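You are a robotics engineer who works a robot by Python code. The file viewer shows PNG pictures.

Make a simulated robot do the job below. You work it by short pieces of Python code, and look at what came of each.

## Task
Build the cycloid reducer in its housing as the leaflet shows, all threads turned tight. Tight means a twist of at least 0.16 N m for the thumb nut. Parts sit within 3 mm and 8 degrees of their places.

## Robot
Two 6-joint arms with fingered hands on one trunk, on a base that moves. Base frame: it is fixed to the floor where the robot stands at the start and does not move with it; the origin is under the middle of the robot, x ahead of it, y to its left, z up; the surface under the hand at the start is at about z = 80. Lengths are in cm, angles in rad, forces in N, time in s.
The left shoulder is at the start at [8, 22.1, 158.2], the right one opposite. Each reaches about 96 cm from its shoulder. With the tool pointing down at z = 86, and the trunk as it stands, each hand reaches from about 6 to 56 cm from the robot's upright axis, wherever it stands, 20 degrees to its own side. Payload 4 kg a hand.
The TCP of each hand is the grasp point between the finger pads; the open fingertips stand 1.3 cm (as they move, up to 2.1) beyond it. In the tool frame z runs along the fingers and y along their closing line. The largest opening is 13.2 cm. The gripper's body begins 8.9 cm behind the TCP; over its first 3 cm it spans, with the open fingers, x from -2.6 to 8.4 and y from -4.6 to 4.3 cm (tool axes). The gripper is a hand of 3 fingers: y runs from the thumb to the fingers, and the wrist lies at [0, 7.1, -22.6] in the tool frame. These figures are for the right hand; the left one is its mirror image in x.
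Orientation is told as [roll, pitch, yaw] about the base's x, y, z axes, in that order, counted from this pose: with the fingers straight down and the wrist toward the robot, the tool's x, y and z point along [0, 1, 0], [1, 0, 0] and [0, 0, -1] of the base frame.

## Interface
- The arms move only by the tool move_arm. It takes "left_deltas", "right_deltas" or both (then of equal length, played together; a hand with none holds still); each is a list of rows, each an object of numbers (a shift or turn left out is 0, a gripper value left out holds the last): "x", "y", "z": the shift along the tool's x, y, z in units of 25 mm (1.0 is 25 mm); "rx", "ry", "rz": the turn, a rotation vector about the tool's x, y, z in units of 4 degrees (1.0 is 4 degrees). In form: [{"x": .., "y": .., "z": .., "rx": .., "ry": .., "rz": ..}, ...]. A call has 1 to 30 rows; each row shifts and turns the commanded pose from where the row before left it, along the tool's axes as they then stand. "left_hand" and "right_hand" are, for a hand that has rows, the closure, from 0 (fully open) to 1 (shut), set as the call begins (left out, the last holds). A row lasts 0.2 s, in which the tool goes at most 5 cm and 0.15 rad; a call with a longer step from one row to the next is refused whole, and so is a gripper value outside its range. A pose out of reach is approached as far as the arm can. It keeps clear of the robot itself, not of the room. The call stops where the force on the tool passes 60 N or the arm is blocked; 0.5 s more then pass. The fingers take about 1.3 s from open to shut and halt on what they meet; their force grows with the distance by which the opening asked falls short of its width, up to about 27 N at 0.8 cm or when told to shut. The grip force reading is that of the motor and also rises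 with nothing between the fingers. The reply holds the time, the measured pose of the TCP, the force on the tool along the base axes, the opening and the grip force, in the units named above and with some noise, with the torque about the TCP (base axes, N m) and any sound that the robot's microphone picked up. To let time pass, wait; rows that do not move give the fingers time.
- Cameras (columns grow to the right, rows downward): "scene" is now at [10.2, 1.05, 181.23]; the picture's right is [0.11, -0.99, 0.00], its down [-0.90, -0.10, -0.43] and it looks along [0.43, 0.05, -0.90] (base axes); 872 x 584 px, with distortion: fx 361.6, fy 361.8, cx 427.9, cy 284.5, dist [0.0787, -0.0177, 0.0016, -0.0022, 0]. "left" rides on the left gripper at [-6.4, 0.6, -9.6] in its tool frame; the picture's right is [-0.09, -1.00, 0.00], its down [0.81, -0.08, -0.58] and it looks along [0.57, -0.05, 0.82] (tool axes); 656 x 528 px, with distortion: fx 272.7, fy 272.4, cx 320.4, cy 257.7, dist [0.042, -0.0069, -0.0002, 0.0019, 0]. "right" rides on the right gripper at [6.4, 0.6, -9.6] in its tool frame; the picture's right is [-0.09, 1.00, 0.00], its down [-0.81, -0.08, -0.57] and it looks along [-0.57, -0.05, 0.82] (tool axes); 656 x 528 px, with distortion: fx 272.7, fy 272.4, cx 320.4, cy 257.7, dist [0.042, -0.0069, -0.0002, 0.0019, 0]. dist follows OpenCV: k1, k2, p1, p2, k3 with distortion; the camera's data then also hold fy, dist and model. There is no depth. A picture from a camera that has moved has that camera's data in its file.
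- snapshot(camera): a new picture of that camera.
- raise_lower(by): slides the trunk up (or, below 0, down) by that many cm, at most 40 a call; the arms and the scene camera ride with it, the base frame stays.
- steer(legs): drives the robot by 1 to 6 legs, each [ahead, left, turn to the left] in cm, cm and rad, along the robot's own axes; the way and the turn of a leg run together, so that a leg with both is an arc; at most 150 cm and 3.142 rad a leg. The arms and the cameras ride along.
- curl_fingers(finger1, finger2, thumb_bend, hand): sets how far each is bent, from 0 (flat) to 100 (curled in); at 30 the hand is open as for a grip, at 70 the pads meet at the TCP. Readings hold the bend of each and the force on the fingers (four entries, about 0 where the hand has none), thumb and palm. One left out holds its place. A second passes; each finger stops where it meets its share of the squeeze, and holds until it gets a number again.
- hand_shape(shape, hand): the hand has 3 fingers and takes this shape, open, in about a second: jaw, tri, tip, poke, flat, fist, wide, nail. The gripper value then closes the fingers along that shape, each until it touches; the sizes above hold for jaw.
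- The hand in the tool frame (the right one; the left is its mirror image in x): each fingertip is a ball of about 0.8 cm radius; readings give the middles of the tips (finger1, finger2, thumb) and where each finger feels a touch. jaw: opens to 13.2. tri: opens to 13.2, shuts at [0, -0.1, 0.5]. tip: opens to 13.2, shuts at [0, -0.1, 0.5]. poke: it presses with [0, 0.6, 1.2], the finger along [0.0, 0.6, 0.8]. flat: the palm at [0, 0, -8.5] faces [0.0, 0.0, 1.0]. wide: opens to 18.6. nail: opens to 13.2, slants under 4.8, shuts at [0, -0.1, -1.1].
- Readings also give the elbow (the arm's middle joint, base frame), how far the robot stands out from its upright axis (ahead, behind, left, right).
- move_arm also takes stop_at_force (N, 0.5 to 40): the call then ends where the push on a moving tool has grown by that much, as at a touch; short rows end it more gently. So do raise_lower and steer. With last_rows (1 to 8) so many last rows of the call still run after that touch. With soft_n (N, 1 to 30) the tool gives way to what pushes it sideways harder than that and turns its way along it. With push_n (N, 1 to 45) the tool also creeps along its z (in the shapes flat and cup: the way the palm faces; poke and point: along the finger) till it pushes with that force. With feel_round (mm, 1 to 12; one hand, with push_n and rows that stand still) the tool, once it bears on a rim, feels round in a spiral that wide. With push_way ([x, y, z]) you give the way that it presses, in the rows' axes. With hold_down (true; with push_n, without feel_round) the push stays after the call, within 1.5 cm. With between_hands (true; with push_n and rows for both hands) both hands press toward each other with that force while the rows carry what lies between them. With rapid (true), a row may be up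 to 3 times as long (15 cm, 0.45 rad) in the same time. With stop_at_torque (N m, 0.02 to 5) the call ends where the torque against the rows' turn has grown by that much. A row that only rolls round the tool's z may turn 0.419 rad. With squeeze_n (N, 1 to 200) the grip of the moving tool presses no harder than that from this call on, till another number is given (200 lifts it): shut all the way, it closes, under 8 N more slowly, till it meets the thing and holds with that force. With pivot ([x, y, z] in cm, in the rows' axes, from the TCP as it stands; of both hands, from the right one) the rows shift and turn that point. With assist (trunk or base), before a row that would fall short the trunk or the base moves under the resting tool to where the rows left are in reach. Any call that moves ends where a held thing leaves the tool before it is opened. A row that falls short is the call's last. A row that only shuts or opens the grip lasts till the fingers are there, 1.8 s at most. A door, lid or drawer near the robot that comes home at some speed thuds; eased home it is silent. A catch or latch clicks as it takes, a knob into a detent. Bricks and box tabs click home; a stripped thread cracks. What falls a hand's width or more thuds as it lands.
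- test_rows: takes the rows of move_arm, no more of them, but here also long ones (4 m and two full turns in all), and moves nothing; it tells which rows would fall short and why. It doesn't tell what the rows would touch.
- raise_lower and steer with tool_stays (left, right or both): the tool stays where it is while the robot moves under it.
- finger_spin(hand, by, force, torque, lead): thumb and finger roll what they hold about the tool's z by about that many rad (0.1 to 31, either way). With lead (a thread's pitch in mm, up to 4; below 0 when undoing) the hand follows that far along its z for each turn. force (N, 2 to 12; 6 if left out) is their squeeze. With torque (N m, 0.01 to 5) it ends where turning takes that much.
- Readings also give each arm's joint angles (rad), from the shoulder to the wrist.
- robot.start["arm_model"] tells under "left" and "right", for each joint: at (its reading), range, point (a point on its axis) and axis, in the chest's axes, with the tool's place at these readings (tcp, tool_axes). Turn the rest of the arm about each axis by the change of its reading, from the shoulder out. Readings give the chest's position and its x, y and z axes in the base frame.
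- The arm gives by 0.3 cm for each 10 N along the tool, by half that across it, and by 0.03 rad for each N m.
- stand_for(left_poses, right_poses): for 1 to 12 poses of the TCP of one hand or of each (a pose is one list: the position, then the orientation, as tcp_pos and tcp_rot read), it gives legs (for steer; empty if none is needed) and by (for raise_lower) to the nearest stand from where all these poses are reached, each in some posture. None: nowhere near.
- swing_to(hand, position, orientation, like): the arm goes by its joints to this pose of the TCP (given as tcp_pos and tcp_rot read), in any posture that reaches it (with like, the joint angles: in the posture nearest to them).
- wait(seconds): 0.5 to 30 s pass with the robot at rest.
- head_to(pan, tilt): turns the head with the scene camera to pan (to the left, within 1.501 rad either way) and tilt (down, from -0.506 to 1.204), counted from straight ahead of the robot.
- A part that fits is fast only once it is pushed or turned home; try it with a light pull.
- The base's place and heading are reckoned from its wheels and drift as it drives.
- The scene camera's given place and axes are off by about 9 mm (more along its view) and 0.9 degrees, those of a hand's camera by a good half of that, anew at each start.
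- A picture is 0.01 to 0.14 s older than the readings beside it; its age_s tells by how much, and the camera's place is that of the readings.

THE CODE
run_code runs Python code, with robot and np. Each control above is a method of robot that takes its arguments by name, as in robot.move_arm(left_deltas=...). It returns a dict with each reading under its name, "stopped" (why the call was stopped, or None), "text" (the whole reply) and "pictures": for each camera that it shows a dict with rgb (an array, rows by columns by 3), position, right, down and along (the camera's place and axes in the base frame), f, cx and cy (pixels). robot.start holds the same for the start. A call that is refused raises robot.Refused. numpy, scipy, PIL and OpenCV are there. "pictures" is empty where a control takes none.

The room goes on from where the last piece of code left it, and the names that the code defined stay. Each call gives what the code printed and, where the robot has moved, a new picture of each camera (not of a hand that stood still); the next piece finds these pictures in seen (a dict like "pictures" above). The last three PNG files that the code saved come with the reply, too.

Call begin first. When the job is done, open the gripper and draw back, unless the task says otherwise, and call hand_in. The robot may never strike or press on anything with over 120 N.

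Request:
begin()

```text
The code runs in /workdir/runs/start0.
t: 0.0
left_tcp_pos: [33.51, 70.56, 104.91]
left_tcp_rot: [-0.003, 0.001, 0.0]
left_ft_force: [0.1, 0.6, 0.0]
left_wrist_torque: [0.0, -0.03, 0.03]
left_gripper_width: 13.2
left_grip_force: 0.2
left_shape: jaw
left_bend: [30.0, 30.0, 30.0]
left_finger forces: [0.0, 0.1, 0.1, 0.0, 0.1, 0.0]
left_fingertips: [[-1.21, 7.42, 0.53], [1.21, 7.36, 0.56], [0.01, -7.51, 0.42]]
left_joint angles: [0.983, 0.579, 0.0, 1.066, -0.625, -1.995, -1.143]
left_elbow: [21.45, 42.18, 128.79]
right_tcp_pos: [63.45, -6.41, 103.54]
right_tcp_rot: [-0.002, 0.001, 0.001]
right_ft_force: [-0.3, -0.1, 0.1]
right_wrist_torque: [0.02, -0.03, 0.0]
right_gripper_width: 13.19
right_grip_force: 0.0
right_shape: jaw
right_bend: [30.0, 30.0, 30.0]
right_finger forces: [0.0, 0.0, 0.0, 0.1, 0.0, 0.0]
right_fingertips: [[1.22, 7.46, 0.46], [-1.19, 7.43, 0.56], [0.0, -7.56, 0.43]]
right_joint angles: [-0.244, 0.892, 0.0, 0.454, 0.173, -2.021, 0.264]
right_elbow: [38.8, -14.64, 137.72]
trunk travel left (down, up): [-83.5, 0.5]
robot x, y, heading: [0.2, -0.11, -0.004]
stands out: [76.7, 29.0, 75.9, 30.5]
chest position: [0.46, 0.23, 158.29]
chest axes: [[1.0, 0.0, -0.003], [0.0, 1.0, -0.0018], [0.003, 0.0018, 1.0]]
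head pan, tilt: [0.11, 1.124]
at 0 s; pictures: scene, right, left
```

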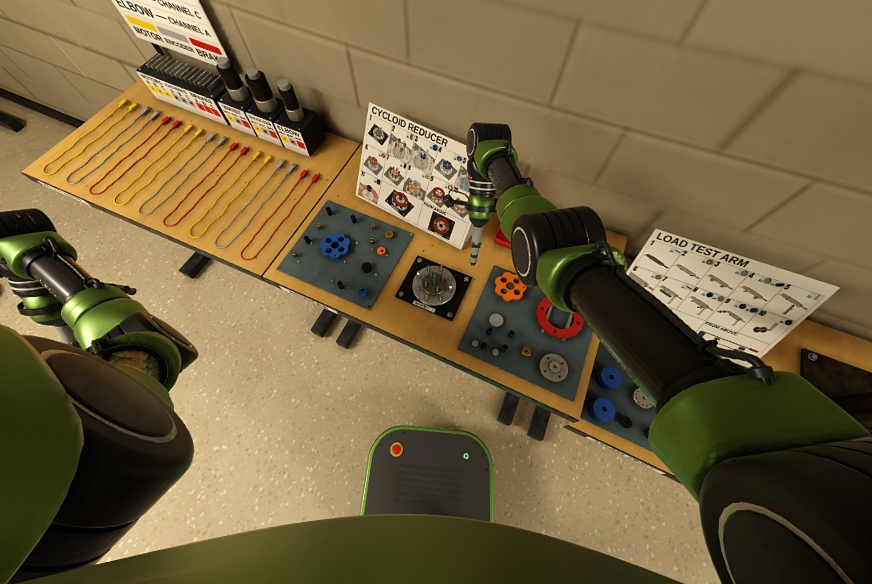

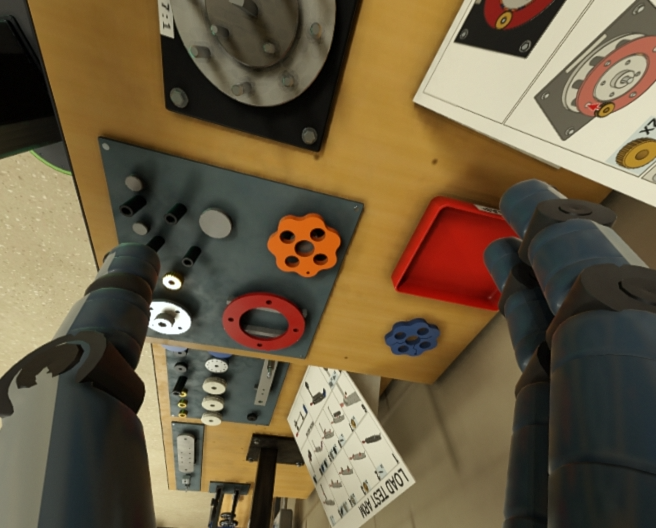

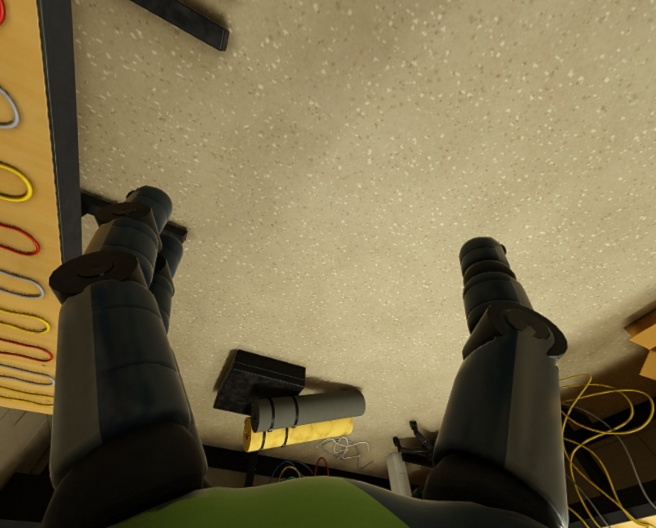

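```python
import numpy as np, cv2, os, json
from PIL import Image
print(os.getcwd(), os.listdir('.'))
s=robot.start
for k,v in s.items():
    if k not in('pictures',): print(k, str(v)[:1500])
for k,p in s['pictures'].items():
    print(k,{a:(b if a!='rgb' else b.shape) for a,b in p.items()})
im=s['pictures']['scene']['rgb']
c=im[90:420,270:620]
Image.fromarray(c).resize((1400,1320),Image.LANCZOS).save('a.png')
```

```text
/workdir/runs/start0 ['now.json', '.link', '.new', '.mark', '.shown', 'printed.txt', 'pics']
stopped None
text t: 0.0
left_tcp_pos: [33.51, 70.56, 104.91]
left_tcp_rot: [-0.003, 0.001, 0.0]
left_ft_force: [0.1, 0.6, 0.0]
left_wrist_torque: [0.0, -0.03, 0.03]
left_gripper_width: 13.2
left_grip_force: 0.2
left_shape: jaw
left_bend: [30.0, 30.0, 30.0]
left_finger forces: [0.0, 0.1, 0.1, 0.0, 0.1, 0.0]
left_fingertips: [[-1.21, 7.42, 0.53], [1.21, 7.36, 0.56], [0.01, -7.51, 0.42]]
left_joint angles: [0.983, 0.579, 0.0, 1.066, -0.625, -1.995, -1.143]
left_elbow: [21.45, 42.18, 128.79]
right_tcp_pos: [63.45, -6.41, 103.54]
right_tcp_rot: [-0.002, 0.001, 0.001]
right_ft_force: [-0.3, -0.1, 0.1]
right_wrist_torque: [0.02, -0.03, 0.0]
right_gripper_width: 13.19
right_grip_force: 0.0
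right_shape: jaw
right_bend: [30.0, 30.0, 30.0]
right_finger forces: [0.0, 0.0, 0.0, 0.1, 0.0, 0.0]
right_fingertips: [[1.22, 7.46, 0.46], [-1.19, 7.43, 0.56], [0.0, -7.56, 0.43]]
right_joint angles: [-0.244, 0.892, 0.0, 0.454, 0.173, -2.021, 0.264]
right_elbow: [38.8, -14.64, 137.72]
trunk travel left (down, up): [-83.5, 0.5]
robot x, y, heading: [0.2, -0.11, -0.004]
stands out: [76.7, 29.0, 75.9, 30.5]
chest position: [0.46, 0.23, 158.29]
chest axes: [[1.0, 0.0, -0.003], [0.0, 1.0, -0.0018], [0.003, 0.0018, 1.0]]
head pan, tilt: [0.11, 1.124]
t 0.0
left_tcp_pos [33.51, 70.56, 104.91]
left_tcp_rot [-0.003, 0.001, 0.0]
left_ft_force [0.1, 0.6, 0.0]
left_wrist_torque [0.0, -0.03, 0.03]
left_gripper_width 13.2
left_grip_force 0.2
left_shape jaw
left_bend [30.0, 30.0, 30.0]
left_finger forces [0.0, 0.1, 0.1, 0.0, 0.1, 0.0]
left_fingertips [[-1.21, 7.42, 0.53], [1.21, 7.36, 0.56], [0.01, -7.51, 0.42]]
left_joint angles [0.983, 0.579, 0.0, 1.066, -0.625, -1.995, -1.143]
left_elbow [21.45, 42.18, 128.79]
right_tcp_pos [63.45, -6.41, 103.54]
right_tcp_rot [-0.002, 0.001, 0.001]
right_ft_force [-0.3, -0.1, 0.1]
right_wrist_torque [0.02, -0.03, 0.0]
right_gripper_width 13.19
right_grip_force 0.0
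right_shape jaw
right_bend [30.0, 30.0, 30.0]
right_finger forces [0.0, 0.0, 0.0, 0.1, 0.0, 0.0]
right_fingertips [[1.22, 7.46, 0.46], [-1.19, 7.43, 0.56], [0.0, -7.56, 0.43]]
right_joint angles [-0.244, 0.892, 0.0, 0.454, 0.173, -2.021, 0.264]
right_elbow [38.8, -14.64, 137.72]
trunk travel left (down, up) [-83.5, 0.5]
robot x, y, heading [0.2, -0.11, -0.004]
stands out [76.7, 29.0, 75.9, 30.5]
chest position [0.46, 0.23, 158.29]
chest axes [[1.0, 0.0, -0.003], [0.0, 1.0, -0.0018], [0.003, 0.0018, 1.0]]
head pan, tilt [0.11, 1.124]
arm_model {'left': {'at': [0.98262, 0.5791, 0.0, 1.0664, -0.6257, -1.99509, -1.14389], 'range': [[-1.8675, 1.8675], [-1.15192, 2.16421], [0.0, 0.0], [0.03491, 2.56563], [-2.86234, 2.86234], [-2.00713, 2.00713], [-3.00197, 3.00197]], 'point': [[7.5, 21.79, 10.44], [7.53, 21.81, 0.08], [10.97, 26.94, -9.32], [20.76, 41.57, -29.16], [26.98, 50.89, -32.09], [39.84, 70.19, -30.29], [35.37, 70.2, -35.67]], 'axis': [[-0.003, -0.0018, 1.0], [0.832, -0.5548, 0.0015], [0.0, 0.0, 0.0], [0.832, -0.5548, 0.0015], [-0.553, -0.8295, -0.0777], [0.7004, -0.4123, -0.5826], [0.6389, -0.0017, 0.7693]], 'slides': [False, False, False, False, False, False, False], 'tcp': [32.89, 70.24, -52.88], 'tool_axes': [[-0.0003, 1.0, 0.0025], [1.0, 0.0003, 0.005], [0.005, 0.0025, -1.0]]}, 'right': {'at': [-0.24382, 0.89221, 0.0, 0.45309, 0.17349, -2.02109, 0.26424], 'range': [[-1.8675, 1.8675], [-1.15192, 2.16421], [0.0, 0.0], [0.03491, 2.56563], [-2.86234, 2.86234], [-2.00713, 2.00713], [-3.00197, 3.00197]], 'point': [[7.5, -22.38, 10.36], [7.53, -22.36, 0.0], [16.05, -20.23, -7.03], [38.23, -14.7, -20.48], [47.78, -12.32, -26.59], [69.79, -6.84, -31.72], [65.31, -6.83, -37.1]], 'axis': [[0.003, 0.0018, -1.0], [0.2414, -0.9704, -0.001], [0.0, 0.0, 0.0], [0.2414, -0.9704, -0.001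], [0.9465, 0.2357, -0.2204], [0.2008, -0.9649, -0.1693], [-0.6393, 0.0019, -0.7689]], 'slides': [False, False, False, False, False, False, False], 'tcp': [62.82, -6.79, -54.31], 'tool_axes': [[0.0, 1.0, 0.0025], [1.0, 0.0, 0.0045], [0.0045, 0.
scene {'position': array([ 10.2 ,   1.05, 181.23]), 'right': array([ 0.11  , -0.9939,  0.0014]), 'down': array([-0.8973, -0.0999, -0.43  ]), 'along': array([ 0.4275,  0.046 , -0.9028]), 'f': 361.6, 'cx': 427.9, 'cy': 284.5, 'fy': 361.8, 'dist': array([ 0.0787, -0.0177,  0.0016, -0.0022,  0.    ]), 'model': 'radial', 'age_s': 0.094, 'rgb': (584, 872, 3)}
right {'position': array([6.4150e+01, 2.0000e-02, 1.1323e+02]), 'right': array([ 0.9957, -0.0922, -0.0012]), 'down': array([-0.0747, -0.8136,  0.5765]), 'along': array([-0.0541, -0.574 , -0.8171]), 'f': 272.7, 'cx': 320.4, 'cy': 257.7, 'fy': 272.4, 'dist': array([ 0.042 , -0.0069, -0.0002,  0.0019,  0.    ]), 'model': 'radial', 'age_s': 0.102, 'rgb': (528, 656, 3)}
left {'position': array([ 34.06,  64.29, 114.48]), 'right': array([-0.9958, -0.0915,  0.002 ]), 'down': array([-0.0737,  0.8148,  0.5749]), 'along': array([-0.0543,  0.5724, -0.8182]), 'f': 272.7, 'cx': 320.4, 'cy': 257.7, 'fy': 272.4, 'dist': array([ 0.042 , -0.0069, -0.0002,  0.0019,  0.    ]), 'model': 'radial', 'age_s': 0.129, 'rgb': (528, 656, 3)}
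at 0 s; pictures: a.png
```

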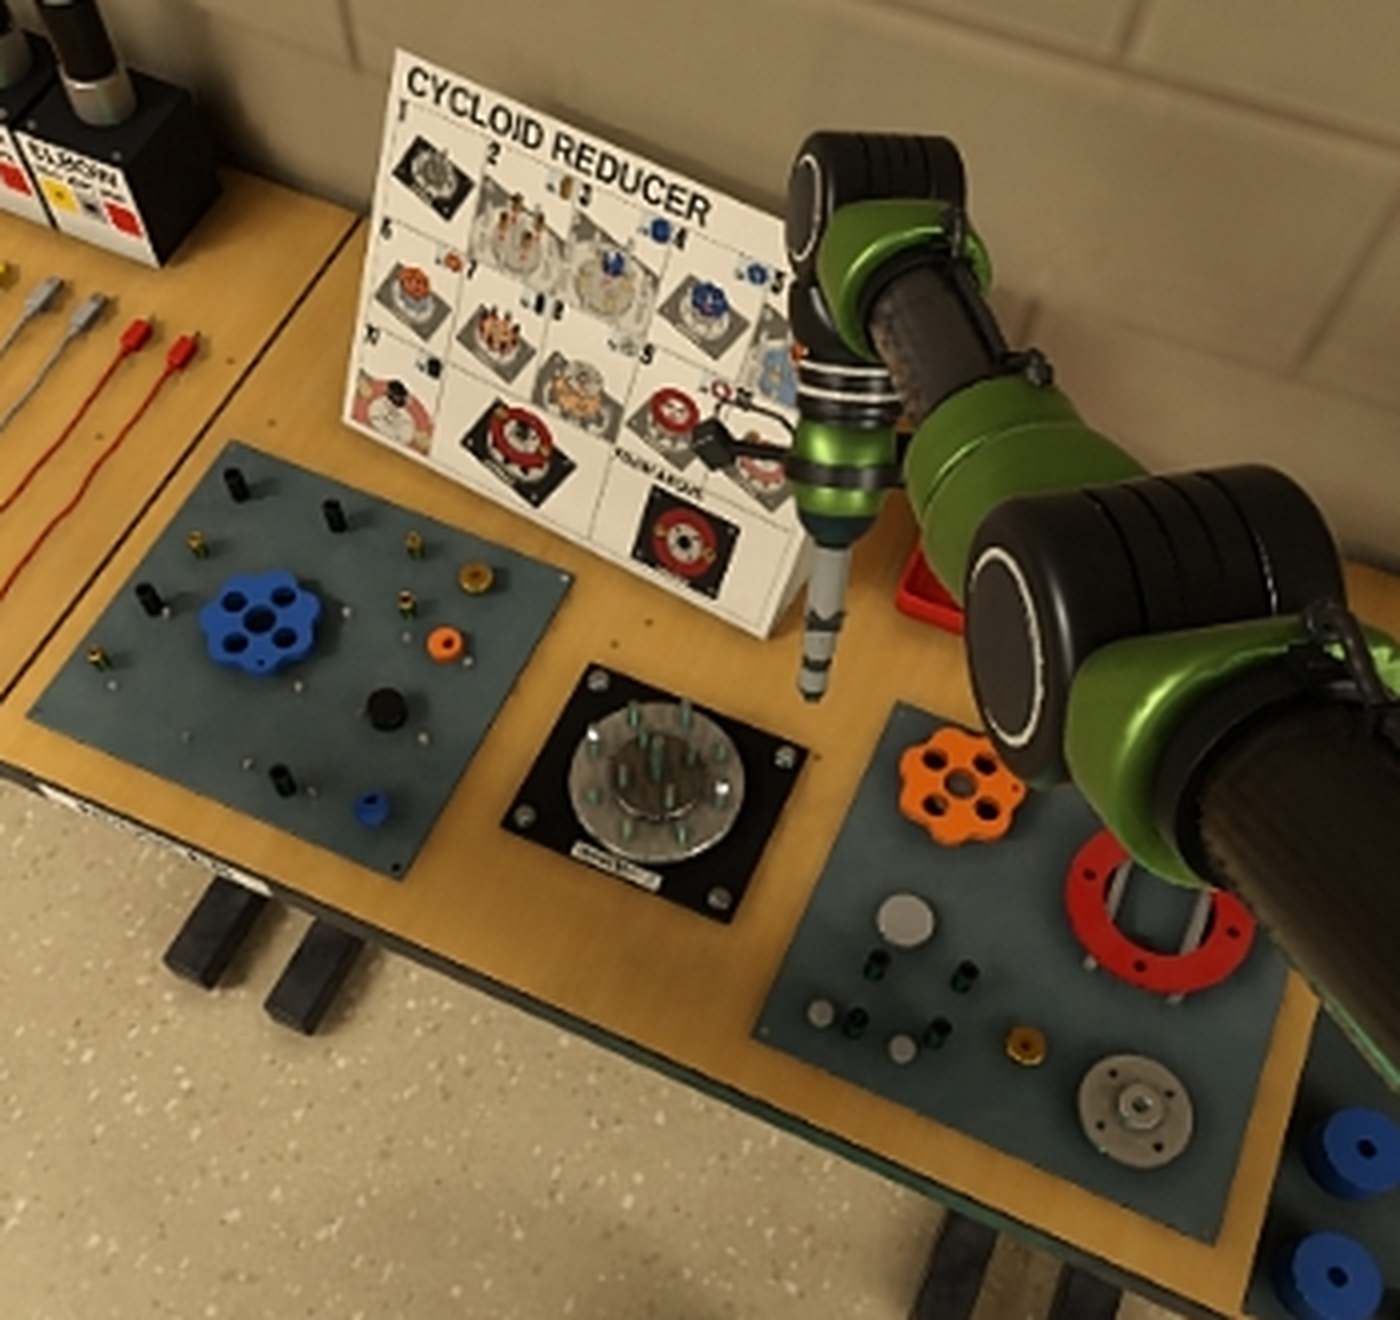

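```python
lib = r'''
import numpy as np, cv2, os, json, pickle, time
from PIL import Image
from scipy.spatial.transform import Rotation as Rot
np.set_printoptions(precision=3, suppress=True, linewidth=160)
R0=np.array([[0,1,0],[1,0,0],[0,0,-1.]]).T
def rpy2R(r): return Rot.from_euler('xyz',r).as_matrix()@R0
def R2rpy(R): return Rot.from_matrix(R@R0.T).as_euler('xyz')
def K_of(p): return np.array([[p['f'],0,p['cx']],[0,p.get('fy',p['f']),p['cy']],[0,0,1.]])
def Rc_of(p):
    M=np.array([p['right'],p['down'],p['along']],float).T
    u,s,vt=np.linalg.svd(M); return u@vt
def ray(p,uv):
    uv=np.array(uv,float).reshape(-1,1,2)
    n=cv2.undistortPointsIter(uv,K_of(p),np.array(p['dist'],float),None,None,(3,50,1e-9)).reshape(-1,2)
    d=np.c_[n,np.ones(len(n))]@Rc_of(p).T
    return d/np.linalg.norm(d,axis=1,keepdims=True)
def unproj(p,uv,z):
    d=ray(p,uv); o=np.array(p['position'],float)
    r=o+d*((z-o[2])/d[:,2])[:,None]
    return r[0] if np.ndim(uv)==1 else r
def proj(p,X):
    X0=np.array(X,float); X=X0.reshape(-1,3)
    c=(X-np.array(p['position']))@Rc_of(p)
    x=c[:,0]/c[:,2]; y=c[:,1]/c[:,2]; k1,k2,p1,p2,k3=p['dist']; r2=x*x+y*y
    f=1+k1*r2+k2*r2*r2+k3*r2**3
    xd=x*f+2*p1*x*y+p2*(r2+2*x*x); yd=y*f+p1*(r2+2*y*y)+2*p2*x*y
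    uv=np.c_[p['f']*xd+p['cx'],p.get('fy',p['f'])*yd+p['cy']]
    uv[(c[:,2]<=0)|(r2>4.5)]=-1e4
    return uv[0] if X0.ndim==1 else uv
def tri(ps,uvs):
    A=np.zeros((3,3));b=np.zeros(3)
    for p,uv in zip(ps,uvs):
        d=ray(p,uv)[0];M=np.eye(3)-np.outer(d,d);A+=M;b+=M@np.array(p['position'])
    X=np.linalg.solve(A,b)
    return X,[np.round(proj(p,X)-np.array(uv),1) for p,uv in zip(ps,uvs)]
def crop(p,x0,y0,x1,y1,s=4,name=None,grid=0,gamma=1.0):
    im=p['rgb'] if isinstance(p,dict) else p
    x0=max(0,int(x0));y0=max(0,int(y0));x1=min(im.shape[1],int(x1));y1=min(im.shape[0],int(y1))
    c=cv2.resize(im[y0:y1,x0:x1],None,fx=s,fy=s,interpolation=cv2.INTER_CUBIC)
    if gamma!=1: c=(255*(c/255.)**gamma).astype(np.uint8)
    c=np.ascontiguousarray(c)
    if grid:
        for x in range((x0//grid+1)*grid,x1,grid):
            X=int((x-x0+.5)*s); cv2.line(c,(X,0),(X,8),(255,255,0),1); cv2.putText(c,str(x),(X-14,20),0,0.4,(255,255,0),1)
        for y in range((y0//grid+1)*grid,y1,grid):
            Y=int((y-y0+.5)*s); cv2.line(c,(0,Y),(8,Y),(255,255,0),1); cv2.putText(c,str(y),(10,Y+4),0,0.4,(255,255,0),1)
    if name: Image.fromarray(c).save(name)
    return c
def warp(p,O,U,V,w,h,res):
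    a,b=np.meshgrid((np.arange(int(w*res))+.5)/res,(np.arange(int(h*res))+.5)/res)
    X=np.array(O)+a.reshape(-1,1)*np.array(U)+b.reshape(-1,1)*np.array(V)
    uv=proj(p,X).reshape(a.shape+(2,)).astype(np.float32)
    return cv2.remap(p['rgb'],uv[...,0],uv[...,1],cv2.INTER_CUBIC)
def save(im,name): Image.fromarray(np.ascontiguousarray(im)).save(name)
'''
open('lib.py','w').write(lib); exec(lib)
p=robot.start['pictures']['scene']; pr=robot.start['pictures']['right']
def S(u,v): return (270+u/4-.375,90+v/4-.375)
for n,(u,v) in dict(hA=(590,662),hB=(808,750),hC=(728,922),hD=(500,826),mLa=(232,440),mLb=(575,572),mLc=(402,880),mLd=(28,716),mRa=(898,702),mRd=(752,1038),mRc=(1215,1245),lfBL=(343,420),lfBR=(768,637),e1=(0,760),e2=(1290,1320)).items():
    print(n,unproj(p,S(u,v),80))
print(tri([p,pr],[S(898,702),(363,204)]))
print(tri([p,pr],[S(752,1038),(100,137)]))
print(tri([p,pr],[S(768,637),(413,99)]))
print(robot.start['arm_model'])
```

```text
hA [68.173 10.814 80.   ]
hB [62.193 -7.114 80.   ]
hC [47.317 -2.053 80.   ]
hD [53.114 15.863 80.   ]
mLa [86.553 44.119 80.   ]
mLb [76.572 13.1   80.   ]
mLc [47.96  22.465 80.   ]
mLd [58.401 53.662 80.   ]
mRa [ 67.245 -13.958  80.   ]
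mRd [38.818 -4.459 80.   ]
mRc [ 28.531 -35.889  80.   ]
lfBL [89.828 35.119 80.   ]
lfBR [72.099 -3.282 80.   ]
e1 [54.446 54.647 80.   ]
e2 [ 24.481 -40.27   80.   ]
(array([ 67.833, -14.576,  79.985]), [array([ 2. , -1.4]), array([-3.5, -4.8])])
(array([38.864, -4.574, 79.878]), [array([0.4, 0. ]), array([-0.6, -1.1])])
(array([74.117, -3.894, 76.973]), [array([ 1.5, -0.3]), array([-0.7, -4.9])])
{'left': {'at': [0.98262, 0.5791, 0.0, 1.0664, -0.6257, -1.99509, -1.14389], 'range': [[-1.8675, 1.8675], [-1.15192, 2.16421], [0.0, 0.0], [0.03491, 2.56563], [-2.86234, 2.86234], [-2.00713, 2.00713], [-3.00197, 3.00197]], 'point': [[7.5, 21.79, 10.44], [7.53, 21.81, 0.08], [10.97, 26.94, -9.32], [20.76, 41.57, -29.16], [26.98, 50.89, -32.09], [39.84, 70.19, -30.29], [35.37, 70.2, -35.67]], 'axis': [[-0.003, -0.0018, 1.0], [0.832, -0.5548, 0.0015], [0.0, 0.0, 0.0], [0.832, -0.5548, 0.0015], [-0.553, -0.8295, -0.0777], [0.7004, -0.4123, -0.5826], [0.6389, -0.0017, 0.7693]], 'slides': [False, False, False, False, False, False, False], 'tcp': [32.89, 70.24, -52.88], 'tool_axes': [[-0.0003, 1.0, 0.0025], [1.0, 0.0003, 0.005], [0.005, 0.0025, -1.0]]}, 'right': {'at': [-0.24382, 0.89221, 0.0, 0.45309, 0.17349, -2.02109, 0.26424], 'range': [[-1.8675, 1.8675], [-1.15192, 2.16421], [0.0, 0.0], [0.03491, 2.56563], [-2.86234, 2.86234], [-2.00713, 2.00713], [-3.00197, 3.00197]], 'point': [[7.5, -22.38, 10.36], [7.53, -22.36, 0.0], [16.05, -20.23, -7.03], [38.23, -14.7, -20.48], [47.78, -12.32, -26.59], [69.79, -6.84, -31.72], [65.31, -6.83, -37.1]], 'axis': [[0.003, 0.0018, -1.0], [0.2414, -0.9704, -0.001], [0.0, 0.0, 0.0], [0.2414, -0.9704, -0.001], [0.9465, 0.2357, -0.2204], [0.2008, -0.9649, -0.1693], [-0.6393, 0.0019, -0.7689]], 'slides': [False, False, False, False, False, False, False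], 'tcp': [62.82, -6.79, -54.31], 'tool_axes': [[0.0, 1.0, 0.0025], [1.0, 0.0, 0.0045], [0.0045, 0.0025, -1.0]]}}
at 0 s; pictures: none, as the robot has not moved
```

```python
lib2 = r'''
LOG=[]
class G: pass
g=G(); g.st=robot.start
def upd(r):
    g.st=r; LOG.append({k:v for k,v in r.items() if k!='pictures'})
    if r.get('stopped'): print('STOPPED:',r['stopped'])
    return r
def pos(h): return np.array(g.st[h+'_tcp_pos'],float)
def rot(h): return rpy2R(g.st[h+'_tcp_rot'])
def extra(r):
    keys=('t:','left_','right_','trunk travel','robot x','stands out','chest','head pan')
    return [l for l in r['text'].split('\n') if not l.startswith(keys)]
def show(h,r=None):
    r=r or g.st
    print(h,'t',r['t'],'pos',r[h+'_tcp_pos'],'rot',r[h+'_tcp_rot'],'F',r[h+'_ft_force'],'T',r[h+'_wrist_torque'],'w',r[h+'_gripper_width'],'gf',r[h+'_grip_force'],'ff',r[h+'_finger forces'],extra(r))
def rows_between(p0,Ra,p1,Rb,step=4.0,astep=0.13,nmin=1):
    dp=np.array(p1,float)-p0; rv=Rot.from_matrix(Ra.T@Rb).as_rotvec()
    n=max(nmin,int(np.ceil(np.linalg.norm(dp)/step-1e-9)),int(np.ceil(np.linalg.norm(rv)/astep-1e-9)))
    rows=[];R=Ra.copy();dR=Rot.from_rotvec(rv/n).as_matrix()
    for i in range(n):
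        d=R.T@dp/n/2.5; a=rv/n/np.radians(4)
        rows.append(dict(x=float(d[0]),y=float(d[1]),z=float(d[2]),rx=float(a[0]),ry=float(a[1]),rz=float(a[2])))
        R=R@dR
    return rows
def mv(h,rows,grip=None,**kw):
    a={h+'_deltas':rows}
    if grip is not None: a[h+'_hand']=float(grip)
    return upd(robot.move_arm(**a,**kw))
def asR(R): 
    R=np.array(R,float)
    return rpy2R(R) if R.ndim==1 else R
def goto(h,p,R=None,step=4.0,astep=0.13,fix=0,**kw):
    R=rot(h) if R is None else asR(R)
    rows=rows_between(pos(h),rot(h),p,R,step,astep)
    for i in range(0,len(rows),30):
        r=mv(h,rows[i:i+30],**kw)
        if r.get('stopped'): return r
    for i in range(fix):
        r=mv(h,rows_between(pos(h),rot(h),p,R,step,astep))
    e=np.linalg.norm(pos(h)-p); ea=np.linalg.norm(Rot.from_matrix(rot(h).T@R).as_rotvec())
    if e>0.4 or ea>0.03: print('goto off by',pos(h)-p,ea,extra(r))
    return r
def test(h,p,R=None):
    R=rot(h) if R is None else asR(R)
    r=robot.test_rows(**{h+'_deltas':rows_between(pos(h),rot(h),p,R,8,0.3)})
    return r['text']
def snap(c):
    r=robot.snapshot(camera=c)
    return r['pictures'][c]
AM=robot.start['arm_model']
def fk(h,q,full=False):
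    m=AM[h];R=np.eye(3);t=np.zeros(3);pts=[];axs=[]
    for i in range(7):
        ax=np.array(m['axis'][i]);pt=np.array(m['point'][i])
        pts.append(R@pt+t);axs.append(R@ax)
        if i==2: continue
        Ri=Rot.from_rotvec(ax/np.linalg.norm(ax)*(q[i]-m['at'][i])).as_matrix()
        t=R@(pt-Ri@pt)+t;R=R@Ri
    P=R@np.array(m['tcp'])+t;Rt=R@np.array(m['tool_axes']).T
    return (P,Rt,np.array(pts),np.array(axs)) if full else (P,Rt)
def ik(h,p,R,q0=None,cp=None,cR=None):
    cp=np.array(g.st['chest position']) if cp is None else np.array(cp)
    cR=np.array(g.st['chest axes']).T if cR is None else cR
    p=cR.T@(np.array(p)-cp);R=cR.T@asR(R)
    q=np.array(g.st[h+'_joint angles'] if q0 is None else q0,float);rg=np.array(AM[h]['range'])
    idx=[0,1,3,4,5,6]
    for it in range(80):
        P,Rt,pts,axs=fk(h,q,True)
        e=np.r_[(p-P)/30,Rot.from_matrix(R@Rt.T).as_rotvec()]
        if np.linalg.norm(e)<1e-4:break
        J=np.array([np.r_[np.cross(axs[i],P-pts[i])/30,axs[i]] for i in idx]).T
        dq=np.linalg.solve(J.T@J+1e-3*np.eye(6),J.T@e);dq*=min(1,0.4/np.abs(dq).max())
        q[idx]+=dq;q=np.clip(q,rg[:,0],rg[:,1])
    return q,np.linalg.norm(e)
'''
open('lib2.py','w').write(lib2); exec(lib2)
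r=goto('right',[48,-14,106],[0,0,0]); show('right')
print(r['text'])
print(r.keys())
for h in('left','right'):
    P,Rt=fk(h,r[h+'_joint angles']);cR=np.array(r['chest axes']).T
    print(cR@P+r['chest position'],pos(h))
```

```text
goto off by [15.43  7.67 -2.45] 0.0037424585390711763 ['right hand out of reach, approached as far as the arm can: row 1 (row 1: joint 5 at its end (1 is at the shoulder); short by 3.4 cm and 0.0 rad)', "right joints allow a turn about the tool's z of: [2.618, -3.316]"]
right t 0.6 pos [63.43, -6.33, 103.55] rot [-0.002, 0.003, 0.001] F [0.1, 0.8, -0.3] T [0.02, 0.05, 0.02] w 13.19 gf 0.2 ff [0.1, 0.1, 0.0, 0.0, 0.1, 0.0] ['right hand out of reach, approached as far as the arm can: row 1 (row 1: joint 5 at its end (1 is at the shoulder); short by 3.4 cm and 0.0 rad)', "right joints allow a turn about the tool's z of: [2.618, -3.316]"]
t: 0.6
left_tcp_pos: [33.55, 70.58, 104.87]
left_tcp_rot: [-0.003, 0.001, 0.0]
left_ft_force: [-0.2, 0.2, -0.1]
left_wrist_torque: [-0.01, 0.01, 0.02]
left_gripper_width: 13.2
left_grip_force: 0.1
left_shape: jaw
left_bend: [30.0, 30.0, 30.0]
left_finger forces: [0.1, 0.0, 0.1, 0.0, 0.1, 0.0]
left_fingertips: [[-1.21, 7.42, 0.53], [1.21, 7.36, 0.56], [0.01, -7.51, 0.42]]
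left_joint angles: [0.983, 0.581, 0.0, 1.061, -0.625, -1.995, -1.143]
left_elbow: [21.41, 41.78, 128.84]
right_tcp_pos: [63.43, -6.33, 103.55]
right_tcp_rot: [-0.002, 0.003, 0.001]
right_ft_force: [0.1, 0.8, -0.3]
right_wrist_torque: [0.02, 0.05, 0.02]
right_gripper_width: 13.19
right_grip_force: 0.2
right_shape: jaw
right_bend: [30.0, 30.0, 30.0]
right_finger forces: [0.1, 0.1, 0.0, 0.0, 0.1, 0.0]
right_fingertips: [[1.22, 7.46, 0.46], [-1.19, 7.43, 0.56], [0.0, -7.56, 0.43]]
right_joint angles: [-0.244, 0.895, 0.0, 0.443, 0.173, -2.018, 0.264]
right_elbow: [38.44, -14.35, 138.04]
right hand out of reach, approached as far as the arm can: row 1 (row 1: joint 5 at its end (1 is at the shoulder); short by 3.4 cm and 0.0 rad)
right joints allow a turn about the tool's z of: [2.618, -3.316]
trunk travel left (down, up): [-83.5, 0.5]
robot x, y, heading: [0.2, -0.11, -0.004]
stands out: [76.7, 29.0, 76.0, 30.5]
chest position: [0.47, 0.23, 158.29]
chest axes: [[1.0, 0.0, -0.003], [0.0, 1.0, -0.0018], [0.003, 0.0018, 1.0]]
head pan, tilt: [0.11, 1.124]
dict_keys(['stopped', 'text', 't', 'left_tcp_pos', 'left_tcp_rot', 'left_ft_force', 'left_wrist_torque', 'left_gripper_width', 'left_grip_force', 'left_shape', 'left_bend', 'left_finger forces', 'left_fingertips', 'left_joint angles', 'left_elbow', 'right_tcp_pos', 'right_tcp_rot', 'right_ft_force', 'right_wrist_torque', 'right_gripper_width', 'right_grip_force', 'right_shape', 'right_bend', 'right_finger forces', 'right_fingertips', 'right_joint angles', 'right_elbow', 'right hand out of reach, approached as far as the arm can', "right joints allow a turn about the tool's z of", 'trunk travel left (down, up)', 'robot x, y, heading', 'stands out', 'chest position', 'chest axes', 'head pan, tilt', 'pictures'])
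[ 33.181  70.363 105.119] [ 33.55  70.58 104.87]
[ 63.009  -6.685 103.683] [ 63.43  -6.33 103.55]
at 1 s; pictures: scene
```

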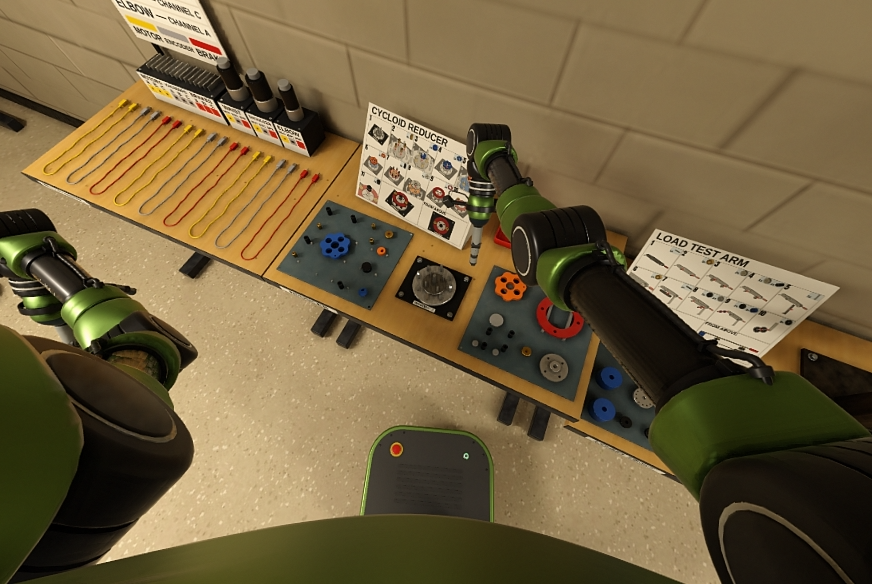

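```python
def margin(h,q):
    rg=np.array(AM[h]['range']);idx=[0,1,3,4,5,6]
    return np.minimum(q-rg[:,0],rg[:,1]-q)[idx].min()
def iks(h,p,R,cp,seeds=None):
    out=[]
    base=np.array(AM[h]['at'])
    for q4 in(-1.5,0,1.5):
      for q6 in(-2,0,2):
        for q5 in (-1.5,):
          q0=np.array([0,0.6,0,1.2,q4,q5,q6])
          q,e=ik(h,p,R,q0,cp,np.eye(3))
          if e<1e-3 and not any(np.abs(q-o).max()<0.05 for o in out): out.append(q)
    return out
t0=time.time()
for cz in(158,148,138,128):
  for P in([50,0,86],[50,0,100],[50,-35,84]):
    print('chest',cz,P)
    for yaw in range(-180,180,45):
        o=iks('right',P,[0,0,np.radians(yaw)],[0,0,cz])
        print('   ',yaw,[(np.round(q,2).tolist(),round(margin('right',q),2)) for q in o])
    if time.time()-t0>40:break
```

```text
chest 158 [50, 0, 86]
    -180 [([-0.56, 0.17, 0.0, 1.12, -0.53, -0.75, -2.28], np.float64(0.72)), ([-0.56, 0.17, 0.0, 1.12, 2.61, 0.75, 0.86], np.float64(0.25))]
    -135 [([-0.43, 0.15, 0.0, 1.14, 0.37, -0.66, 2.57], np.float64(0.43))]
    -90 [([-0.34, 0.27, 0.0, 0.97, 0.74, -1.11, 1.62], np.float64(0.9))]
    -45 [([-0.35, 0.5, 0.0, 0.61, 0.62, -1.48, 0.96], np.float64(0.53))]
    0 []
    45 []
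    90 [([-0.61, 0.58, 0.0, 0.47, -0.56, -1.51, -0.8], np.float64(0.43))]
    135 [([-0.63, 0.32, 0.0, 0.91, -0.74, -1.21, -1.46], np.float64(0.79))]
chest 158 [50, 0, 100]
    -180 [([-0.56, 0.1, 0.0, 1.63, -0.39, -1.14, -2.52], np.float64(0.48))]
    -135 [([-0.43, 0.08, 0.0, 1.64, 0.25, -1.07, 2.74], np.float64(0.26))]
    -90 [([-0.35, 0.18, 0.0, 1.51, 0.65, -1.45, 1.92], np.float64(0.55))]
    -45 [([-0.35, 0.34, 0.0, 1.3, 0.66, -1.9, 1.27], np.float64(0.11))]
    0 []
    45 []
    90 [([-0.61, 0.37, 0.0, 1.25, -0.62, -1.99, -1.12], np.float64(0.02))]
    135 [([-0.63, 0.22, 0.0, 1.47, -0.69, -1.56, -1.77], np.float64(0.44))]
chest 158 [50, -35, 84]
    -180 [([0.35, 0.06, 0.0, 1.19, 0.38, -0.62, 2.55], np.float64(0.45))]
    -135 [([0.44, 0.18, 0.0, 1.04, 0.75, -1.09, 1.6], np.float64(0.92))]
    -90 [([0.44, 0.38, 0.0, 0.74, 0.62, -1.49, 0.96], np.float64(0.52))]
    -45 []
    0 []
    45 [([0.16, 0.44, 0.0, 0.65, -0.55, -1.55, -0.8], np.float64(0.46))]
    90 [([0.13, 0.23, 0.0, 0.97, -0.75, -1.21, -1.42], np.float64(0.8))]
    135 [([0.2, 0.08, 0.0, 1.16, -0.57, -0.72, -2.23], np.float64(0.77))]
chest 148 [50, 0, 86]
    -180 [([-0.56, 0.1, 0.0, 1.51, -0.41, -1.03, -2.47], np.float64(0.53))]
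    -135 [([-0.43, 0.08, 0.0, 1.53, 0.27, -0.96, 2.71], np.float64(0.29))]
    -90 [([-0.35, 0.19, 0.0, 1.39, 0.67, -1.36, 1.85], np.float64(0.65))]
    -45 [([-0.35, 0.35, 0.0, 1.16, 0.64, -1.8, 1.2], np.float64(0.2))]
    0 []
    45 []
    90 [([-0.61, 0.39, 0.0, 1.11, -0.59, -1.89, -1.04], np.float64(0.12))]
    135 [([-0.63, 0.23, 0.0, 1.34, -0.69, -1.47, -1.69], np.float64(0.53))]
chest 148 [50, 0, 100]
    -180 [([-0.56, 0.15, 0.0, 1.86, -0.36, -1.4, -2.63], np.float64(0.37))]
    -135 [([-0.43, 0.13, 0.0, 1.88, 0.23, -1.35, 2.82], np.float64(0.19))]
    -90 [([-0.35, 0.23, 0.0, 1.75, 0.65, -1.68, 2.09], np.float64(0.33))]
    -45 []
    0 []
    45 []
    90 []
    135 [([-0.63, 0.26, 0.0, 1.71, -0.71, -1.78, -1.95], np.float64(0.23))]
chest 148 [50, -35, 84]
    -180 [([0.35, -0.01, 0.0, 1.58, 0.28, -0.92, 2.7], np.float64(0.3))]
    -135 [([0.44, 0.09, 0.0, 1.46, 0.67, -1.34, 1.83], np.float64(0.67))]
    -90 [([0.44, 0.25, 0.0, 1.25, 0.64, -1.79, 1.19], np.float64(0.21))]
    -45 []
    0 []
    45 [([0.16, 0.29, 0.0, 1.2, -0.58, -1.89, -1.02], np.float64(0.12))]
    90 [([0.13, 0.13, 0.0, 1.41, -0.7, -1.46, -1.65], np.float64(0.54))]
    135 [([0.2, 0.0, 0.0, 1.56, -0.44, -1.0, -2.43], np.float64(0.57))]
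chest 138 [50, 0, 86]
    -180 [([-0.56, 0.12, 0.0, 1.78, -0.36, -1.3, -2.59], np.float64(0.41))]
    -135 [([-0.43, 0.1, 0.0, 1.79, 0.24, -1.24, 2.79], np.float64(0.21))]
    -90 [([-0.35, 0.2, 0.0, 1.67, 0.65, -1.59, 2.02], np.float64(0.42))]
    -45 []
    0 []
    45 []
    90 []
    135 [([-0.63, 0.23, 0.0, 1.62, -0.69, -1.69, -1.87], np.float64(0.31))]
chest 138 [50, 0, 100]
    -180 [([-0.56, 0.27, 0.0, 2.02, -0.35, -1.67, -2.73], np.float64(0.28))]
    -135 [([-0.43, 0.25, 0.0, 2.04, 0.22, -1.63, 2.88], np.float64(0.12))]
    -90 [([-0.35, 0.34, 0.0, 1.91, 0.69, -1.89, 2.26], np.float64(0.12))]
    -45 []
    0 []
    45 []
    90 []
    135 [([-0.63, 0.37, 0.0, 1.86, -0.76, -1.98, -2.13], np.float64(0.03))]
chest 128 [50, 0, 86]
    -180 [([-0.56, 0.21, 0.0, 1.97, -0.35, -1.56, -2.69], np.float64(0.31))]
    -135 [([-0.43, 0.2, 0.0, 1.98, 0.22, -1.52, 2.86], np.float64(0.15))]
    -90 [([-0.35, 0.29, 0.0, 1.86, 0.67, -1.81, 2.19], np.float64(0.2))]
    -45 []
    0 []
    45 []
    90 []
    135 [([-0.63, 0.32, 0.0, 1.81, -0.74, -1.9, -2.06], np.float64(0.11))]
at 1 s; pictures: none, as the robot has not moved
```

```python
lib3=r'''
def fkw(h,q):
    P,Rt=fk(h,q);cR=np.array(g.st['chest axes']).T
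    return cR@P+g.st['chest position'],cR@Rt
def jpath(h,q1,n=None):
    q0=np.array(g.st[h+'_joint angles']);q1=np.array(q1)
    n=n or max(2,int(np.abs(q1-q0).max()/0.08)+1)
    return [fkw(h,q0+(q1-q0)*i/n) for i in range(n+1)]
def path_rows(P):
    rows=[]
    for (a,Ra),(b,Rb) in zip(P[:-1],P[1:]): rows+=rows_between(a,Ra,b,Rb,4.5,0.14)
    return rows
'''
open('lib3.py','w').write(lib3); exec(lib3)
qR,e=ik('right',[42,-22,103],[0,-0.25,np.radians(100)],[0,0.3,0,1.4,-0.6,-1.6,-1.3]);print(qR,e)
qL,e=ik('left',[42,36,103],[0,-0.25,np.radians(-100)],[0,0.3,0,1.4,0.6,-1.6,1.3]);print(qL,e)
print(rpy2R([0,-0.25,np.radians(100)]))
for h,q in(('right',qR),('left',qL)):
    for P,R in jpath(h,q,8): print(h,P,R2rpy(R),R[:,2])
```

```text
[-0.041 -0.103  0.     1.959 -0.453 -1.771 -1.815] 5.571821285468286e-07
[ 0.36  -0.042  0.     1.897 -0.382 -1.611 -2.168] 4.7081202408066893e-07
[[-0.985 -0.168 -0.043]
 [-0.174  0.954  0.244]
 [ 0.     0.247 -0.969]]
right [ 63.009  -6.685 103.683] [-0.001  0.002 -0.   ] [-0.002 -0.001 -1.   ]
right [ 63.629  -7.527 101.456] [ 0.092 -0.112  0.189] [ 0.092  0.111 -0.99 ]
right [63.167 -8.608 99.978] [ 0.138 -0.225  0.388] [ 0.152  0.211 -0.966]
right [61.637 -9.97  99.138] [ 0.142 -0.32   0.603] [ 0.176  0.293 -0.94 ]
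right [ 59.116 -11.655  98.847] [ 0.111 -0.385  0.835] [ 0.168  0.351 -0.921]
right [ 55.731 -13.695  99.057] [ 0.061 -0.409  1.078] [ 0.134  0.378 -0.916]
right [ 51.641 -16.108  99.774] [ 0.013 -0.389  1.318] [ 0.082  0.371 -0.925]
right [ 47.013 -18.888 101.054] [-0.012 -0.333  1.543] [ 0.021  0.326 -0.945]
right [ 42.    -22.    102.999] [-0.    -0.25   1.745] [-0.043  0.244 -0.969]
left [ 33.181  70.363 105.119] [-0.002 -0.001  0.001] [ 0.001 -0.002 -1.   ]
left [ 36.701  66.254 103.912] [-0.038 -0.06  -0.206] [ 0.051 -0.05  -0.998]
left [ 39.495  61.831 102.998] [-0.061 -0.115 -0.416] [ 0.081 -0.102 -0.992]
left [ 41.544  57.233 102.361] [-0.07  -0.165 -0.631] [ 0.091 -0.153 -0.984]
left [ 42.861  52.599 101.99 ] [-0.068 -0.206 -0.849] [ 0.084 -0.198 -0.977]
left [ 43.489  48.057 101.872] [-0.057 -0.236 -1.071] [ 0.062 -0.233 -0.971]
left [ 43.495  43.72  102.002] [-0.04  -0.254 -1.295] [ 0.03  -0.253 -0.967]
left [ 42.965  39.679 102.377] [-0.02  -0.259 -1.521] [-0.007 -0.257 -0.967]
left [ 42.001  36.    102.999] [ 0.    -0.25  -1.745] [-0.043 -0.244 -0.969]
at 1 s; pictures: none, as the robot has not moved
```

```python
p=robot.start['pictures']['scene']
BL=unproj(p,S(343,420),80);BR=unproj(p,S(768,637),80);u=(BR-BL)/np.linalg.norm(BR-BL)
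d=ray(p,S(398,48))[0];o=p['position'];TL=o+d*((BL-o)@u)/(d@u);print(BL,BR,TL,np.linalg.norm(BR-BL),np.linalg.norm(TL-BL))
qR,e=ik('right',[42,-24,101],[0,0,np.radians(110)],[0,0.3,0,1.4,-0.6,-1.6,-1.3]);print(qR,e)
qL,e=ik('left',[42,34,101],[0,0,np.radians(-110)],[0,0.3,0,1.4,-0.6,-1.6,-1.3]);print(qL,e)
for h,q in(('right',qR),('left',qL)):
    P=jpath(h,q);rows=path_rows(P);print(h,len(rows),min(a[2] for a,b in P),max(a[0] for a,b in P))
    print(robot.test_rows(**{h+'_deltas':rows[:30]})['text'])
```

```text
[89.828 35.119 80.   ] [72.099 -3.282 80.   ] [103.636  28.744 105.904] 42.296206111804075 30.03936441058542
[-0.15  -0.163  0.     1.928 -0.682 -1.594 -1.847] 7.560910475687552e-07
[ 0.167 -0.161  0.     1.926 -0.603 -1.407 -2.096] 1.9351037574697787e-06
right 27 96.43067945205213 63.51444827604286
every row is in reach
right fingertips at the last pose, as now bent (base frame): [[38.5, -17.4, 100.4], [40.7, -16.6, 100.4], [44.7, -31.0, 100.5]]
left 24 99.69439333598872 44.13528562861468
every row is in reach
left fingertips at the last pose, as now bent (base frame): [[38.5, 27.6, 100.3], [40.7, 26.8, 100.3], [44.7, 41.2, 100.4]]
at 1 s; pictures: scene
```

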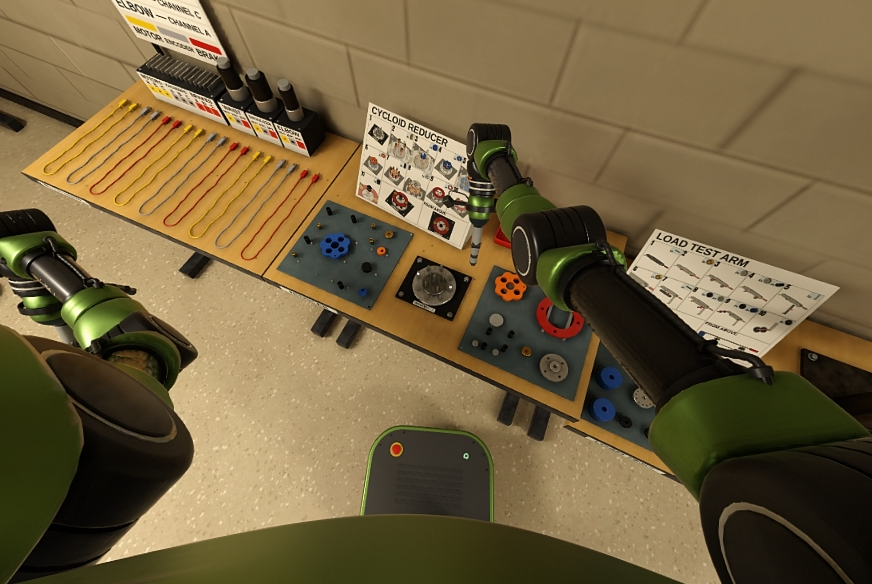

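```python
for h,q in(('right',qR),('left',qL)):
    rows=path_rows(jpath(h,q)); mv(h,rows); show(h)
th=-np.radians(17.5)
n_=np.array([np.cos(th),np.sin(th)]);t_=np.array([-np.sin(th),np.cos(th)])
r=upd(robot.steer(legs=[[0,0,float(th)],[0,21.5,0]]))
print(r['text'])
r=upd(robot.head_to(pan=0,tilt=1.05))
```

```text
right t 7.5 pos [41.98, -23.92, 100.93] rot [0.002, 0.0, 1.918] F [0.0, 0.0, -0.6] T [-0.02, -0.01, 0.01] w 13.19 gf 0.0 ff [0.0, 0.0, 0.0, 0.1, 0.1, 0.0] ["right joints allow a turn about the tool's z of: [0.524, -1.047]"]
left t 13.5 pos [41.92, 34.11, 100.94] rot [0.0, 0.0, -1.92] F [-0.1, -0.4, 0.6] T [0.0, 0.0, 0.0] w 13.2 gf 0.2 ff [0.0, 0.1, 0.0, 0.0, 0.1, 0.1] ["left joints allow a turn about the tool's z of: [0.698, -0.873]"]
t: 16.8
left_tcp_pos: [57.34, 40.0, 100.78]
left_tcp_rot: [0.003, -0.002, -2.236]
left_ft_force: [0.2, 0.6, -0.2]
left_wrist_torque: [-0.02, -0.02, -0.02]
left_gripper_width: 13.2
left_grip_force: 0.0
left_shape: jaw
left_bend: [30.0, 30.0, 30.0]
left_finger forces: [0.1, 0.0, 0.0, 0.0, 0.0, 0.0]
left_fingertips: [[-1.21, 7.42, 0.53], [1.21, 7.36, 0.56], [0.01, -7.51, 0.42]]
left_joint angles: [0.168, -0.166, 0.0, 1.932, -0.6, -1.403, -2.096]
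left_elbow: [18.86, 39.38, 120.75]
right_tcp_pos: [39.37, -15.11, 101.0]
right_tcp_rot: [0.002, 0.002, 1.606]
right_ft_force: [0.6, 0.8, -0.2]
right_wrist_torque: [-0.02, 0.0, -0.01]
right_gripper_width: 13.19
right_grip_force: 0.1
right_shape: jaw
right_bend: [30.0, 30.0, 30.0]
right_finger forces: [0.0, 0.0, 0.1, 0.1, 0.1, 0.0]
right_fingertips: [[1.22, 7.46, 0.46], [-1.19, 7.43, 0.56], [0.0, -7.56, 0.43]]
right_joint angles: [-0.148, -0.166, 0.0, 1.932, -0.682, -1.593, -1.848]
right_elbow: [5.21, -2.52, 120.86]
trunk travel left (down, up): [-83.5, 0.5]
robot x, y, heading: [6.85, 20.98, -0.31]
stands out: [46.0, 29.0, 42.6, 32.3]
chest position: [6.91, 20.68, 158.22]
chest axes: [[0.9509, -0.3095, -0.0014], [0.3095, 0.9509, -0.0016], [0.0018, 0.0011, 1.0]]
head pan, tilt: [0.11, 1.122]
at 18 s; pictures: scene, right, left
```

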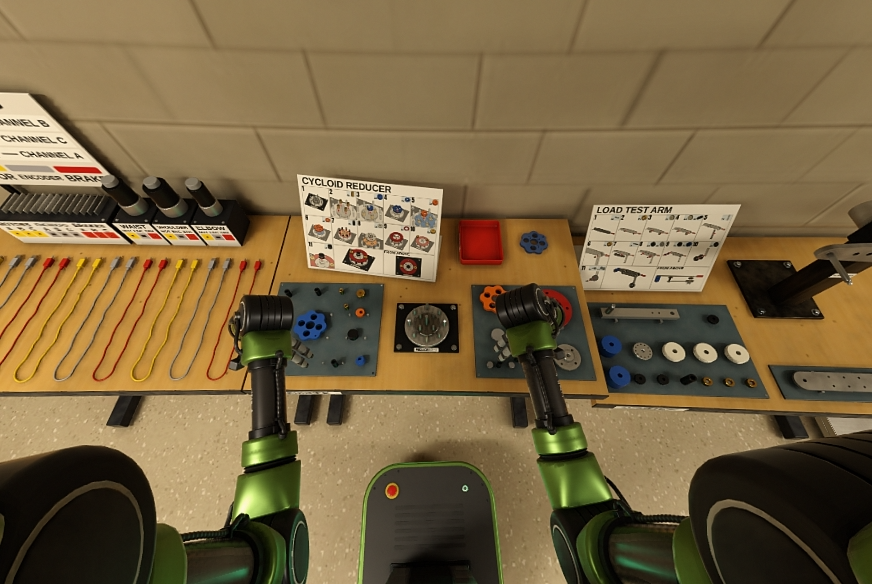

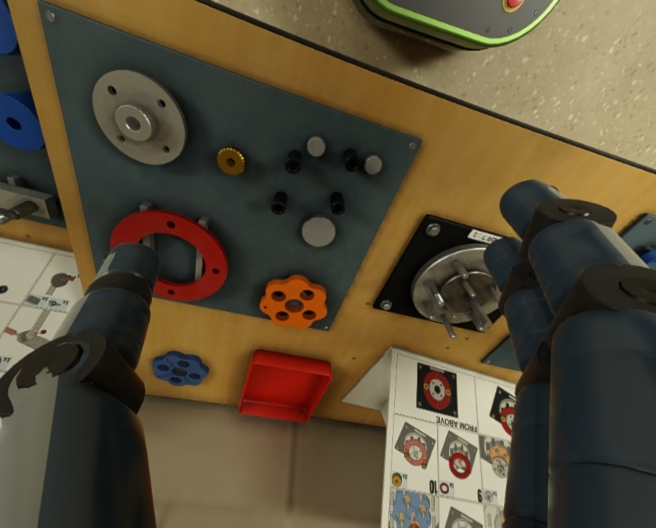

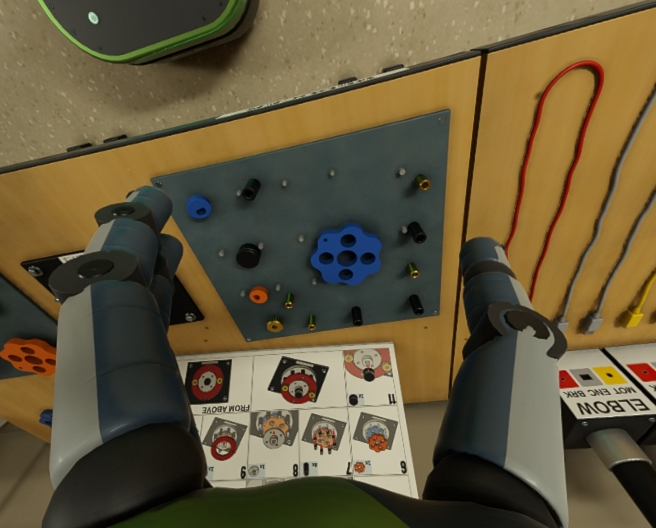

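```python
lib4=r'''
WO=np.array([6.85,20.98,0.]);WR=Rot.from_euler('z',-0.31).as_matrix()
def toW(p): return (np.array(p,float)-WO)@WR
def toB(p): return np.array(p,float)@WR.T+WO
def pos(h): return toW(g.st[h+'_tcp_pos'])
def rot(h): return WR.T@rpy2R(g.st[h+'_tcp_rot'])
def force(h,r=None): return np.array((r or g.st)[h+'_ft_force'])@WR
def torque(h,r=None): return np.array((r or g.st)[h+'_wrist_torque'])@WR
def picW(p):
    q=dict(p);q['position']=toW(p['position'])
    for k in('right','down','along'): q[k]=np.array(p[k])@WR
    return q
PICS=[]
def snap(c):
    r=robot.snapshot(camera=c)
    p=picW(r['pictures'][c]);p['cam']=c;p['id']=len(PICS)
    if c!='scene':
        rr=r if c+'_tcp_pos' in r else g.st
        p['tcp']=toW(rr[c+'_tcp_pos']);p['R']=WR.T@rpy2R(rr[c+'_tcp_rot']);p['tips']=rr[c+'_fingertips'];p['q']=rr[c+'_joint angles']
    PICS.append(p);return p
def show(h,r=None):
    r=r or g.st
    print(h,'t',r['t'],'pos',np.round(toW(r[h+'_tcp_pos']),2),'rpy',np.round(np.degrees(R2rpy(WR.T@rpy2R(r[h+'_tcp_rot']))),1),'F',np.round(force(h,r),1),'T',np.round(torque(h,r),2),'w',r[h+'_gripper_width'],'gf',r[h+'_grip_force'],'ff',r[h+'_finger forces'],[e for e in extra(r) if 'joints allow' not in e])
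_ik=ik
def ikW(h,p,R,q0=None,dz=0):
    cp=np.array(g.st['chest position'])+[0,0,dz]
    return _ik(h,toB(p),WR@asR(R),q0,cp)
def fkw(h,q):
    P,Rt=fk(h,q);cR=np.array(g.st['chest axes']).T
    return toW(cR@P+g.st['chest position']),WR.T@cR@Rt
def Ry_(yaw,lean=0,h='right',side=0):
    # yaw in degrees; lean: fingers tip toward the way the camera looks
    s=1 if h=='right' else -1
    return rpy2R([0,0,np.radians(yaw)])@Rot.from_euler('y',-s*np.radians(lean)).as_matrix()@Rot.from_euler('x',np.radians(side)).as_matrix()
def margin(h,q):
    rg=np.array(AM[h]['range']);idx=[0,1,3,4,5,6]
    return float(np.minimum(q-rg[:,0],rg[:,1]-q)[idx].min())
'''
open('lib4.py','w').write(lib4); exec(lib4)
print(robot.snapshot(camera='left').keys())
show('left');show('right')
R=Ry_(-90,25,'left');print(R)
for P in([66,17,101],[62,17,101],[64,10,103]):
    q,e=ikW('left',P,R);print(q,e,margin('left',q), 'cam',P+R@[-6.4,.6,-9.6], R@[.57,-.05,.82])
ps=snap('scene')
print(unproj(ps,[[307,267],[435,282],[426,327]],80))
```

```text
dict_keys(['stopped', 'text', 'taken', 'pictures'])
left t 17.8 pos [ 42.06  33.29 100.95] rpy [   0.1    0.  -110.4] F [ 0.6 -1.1  0.4] T [-0.05  0.    0.01] w 13.2 gf 0.0 ff [0.1, 0.1, 0.0, 0.1, 0.0, 0.0] []
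right t 17.8 pos [ 41.85 -24.65 100.87] rpy [  0.    0.1 109.8] F [ 0.1  0.1 -0.8] T [ 0.01  0.   -0.01] w 13.19 gf 0.0 ff [0.1, 0.0, 0.0, 0.0, 0.0, 0.0] []
[[ 0.906  0.     0.423]
 [ 0.    -1.     0.   ]
 [ 0.423  0.    -0.906]]
[-0.227  0.326  0.     1.284 -0.783 -1.431 -1.136] 6.636554357666687e-07 0.576191114397135 cam [ 56.142  16.4   106.996] [ 0.863  0.05  -0.502]
[-0.247  0.213  0.     1.442 -0.782 -1.477 -1.154] 5.463689142282718e-05 0.5303013366879881 cam [ 52.142  16.4   106.996] [ 0.863  0.05  -0.502]
[-0.373  0.329  0.     1.338 -0.797 -1.574 -1.074] 1.7440332368339588e-06 0.43278303843304733 cam [ 54.142   9.4   108.996] [ 0.863  0.05  -0.502]
[[75.527 39.047 80.   ]
 [69.599 -3.107 80.   ]
 [53.839 -0.151 80.   ]]
at 18 s; pictures: none, as the robot has not moved
```

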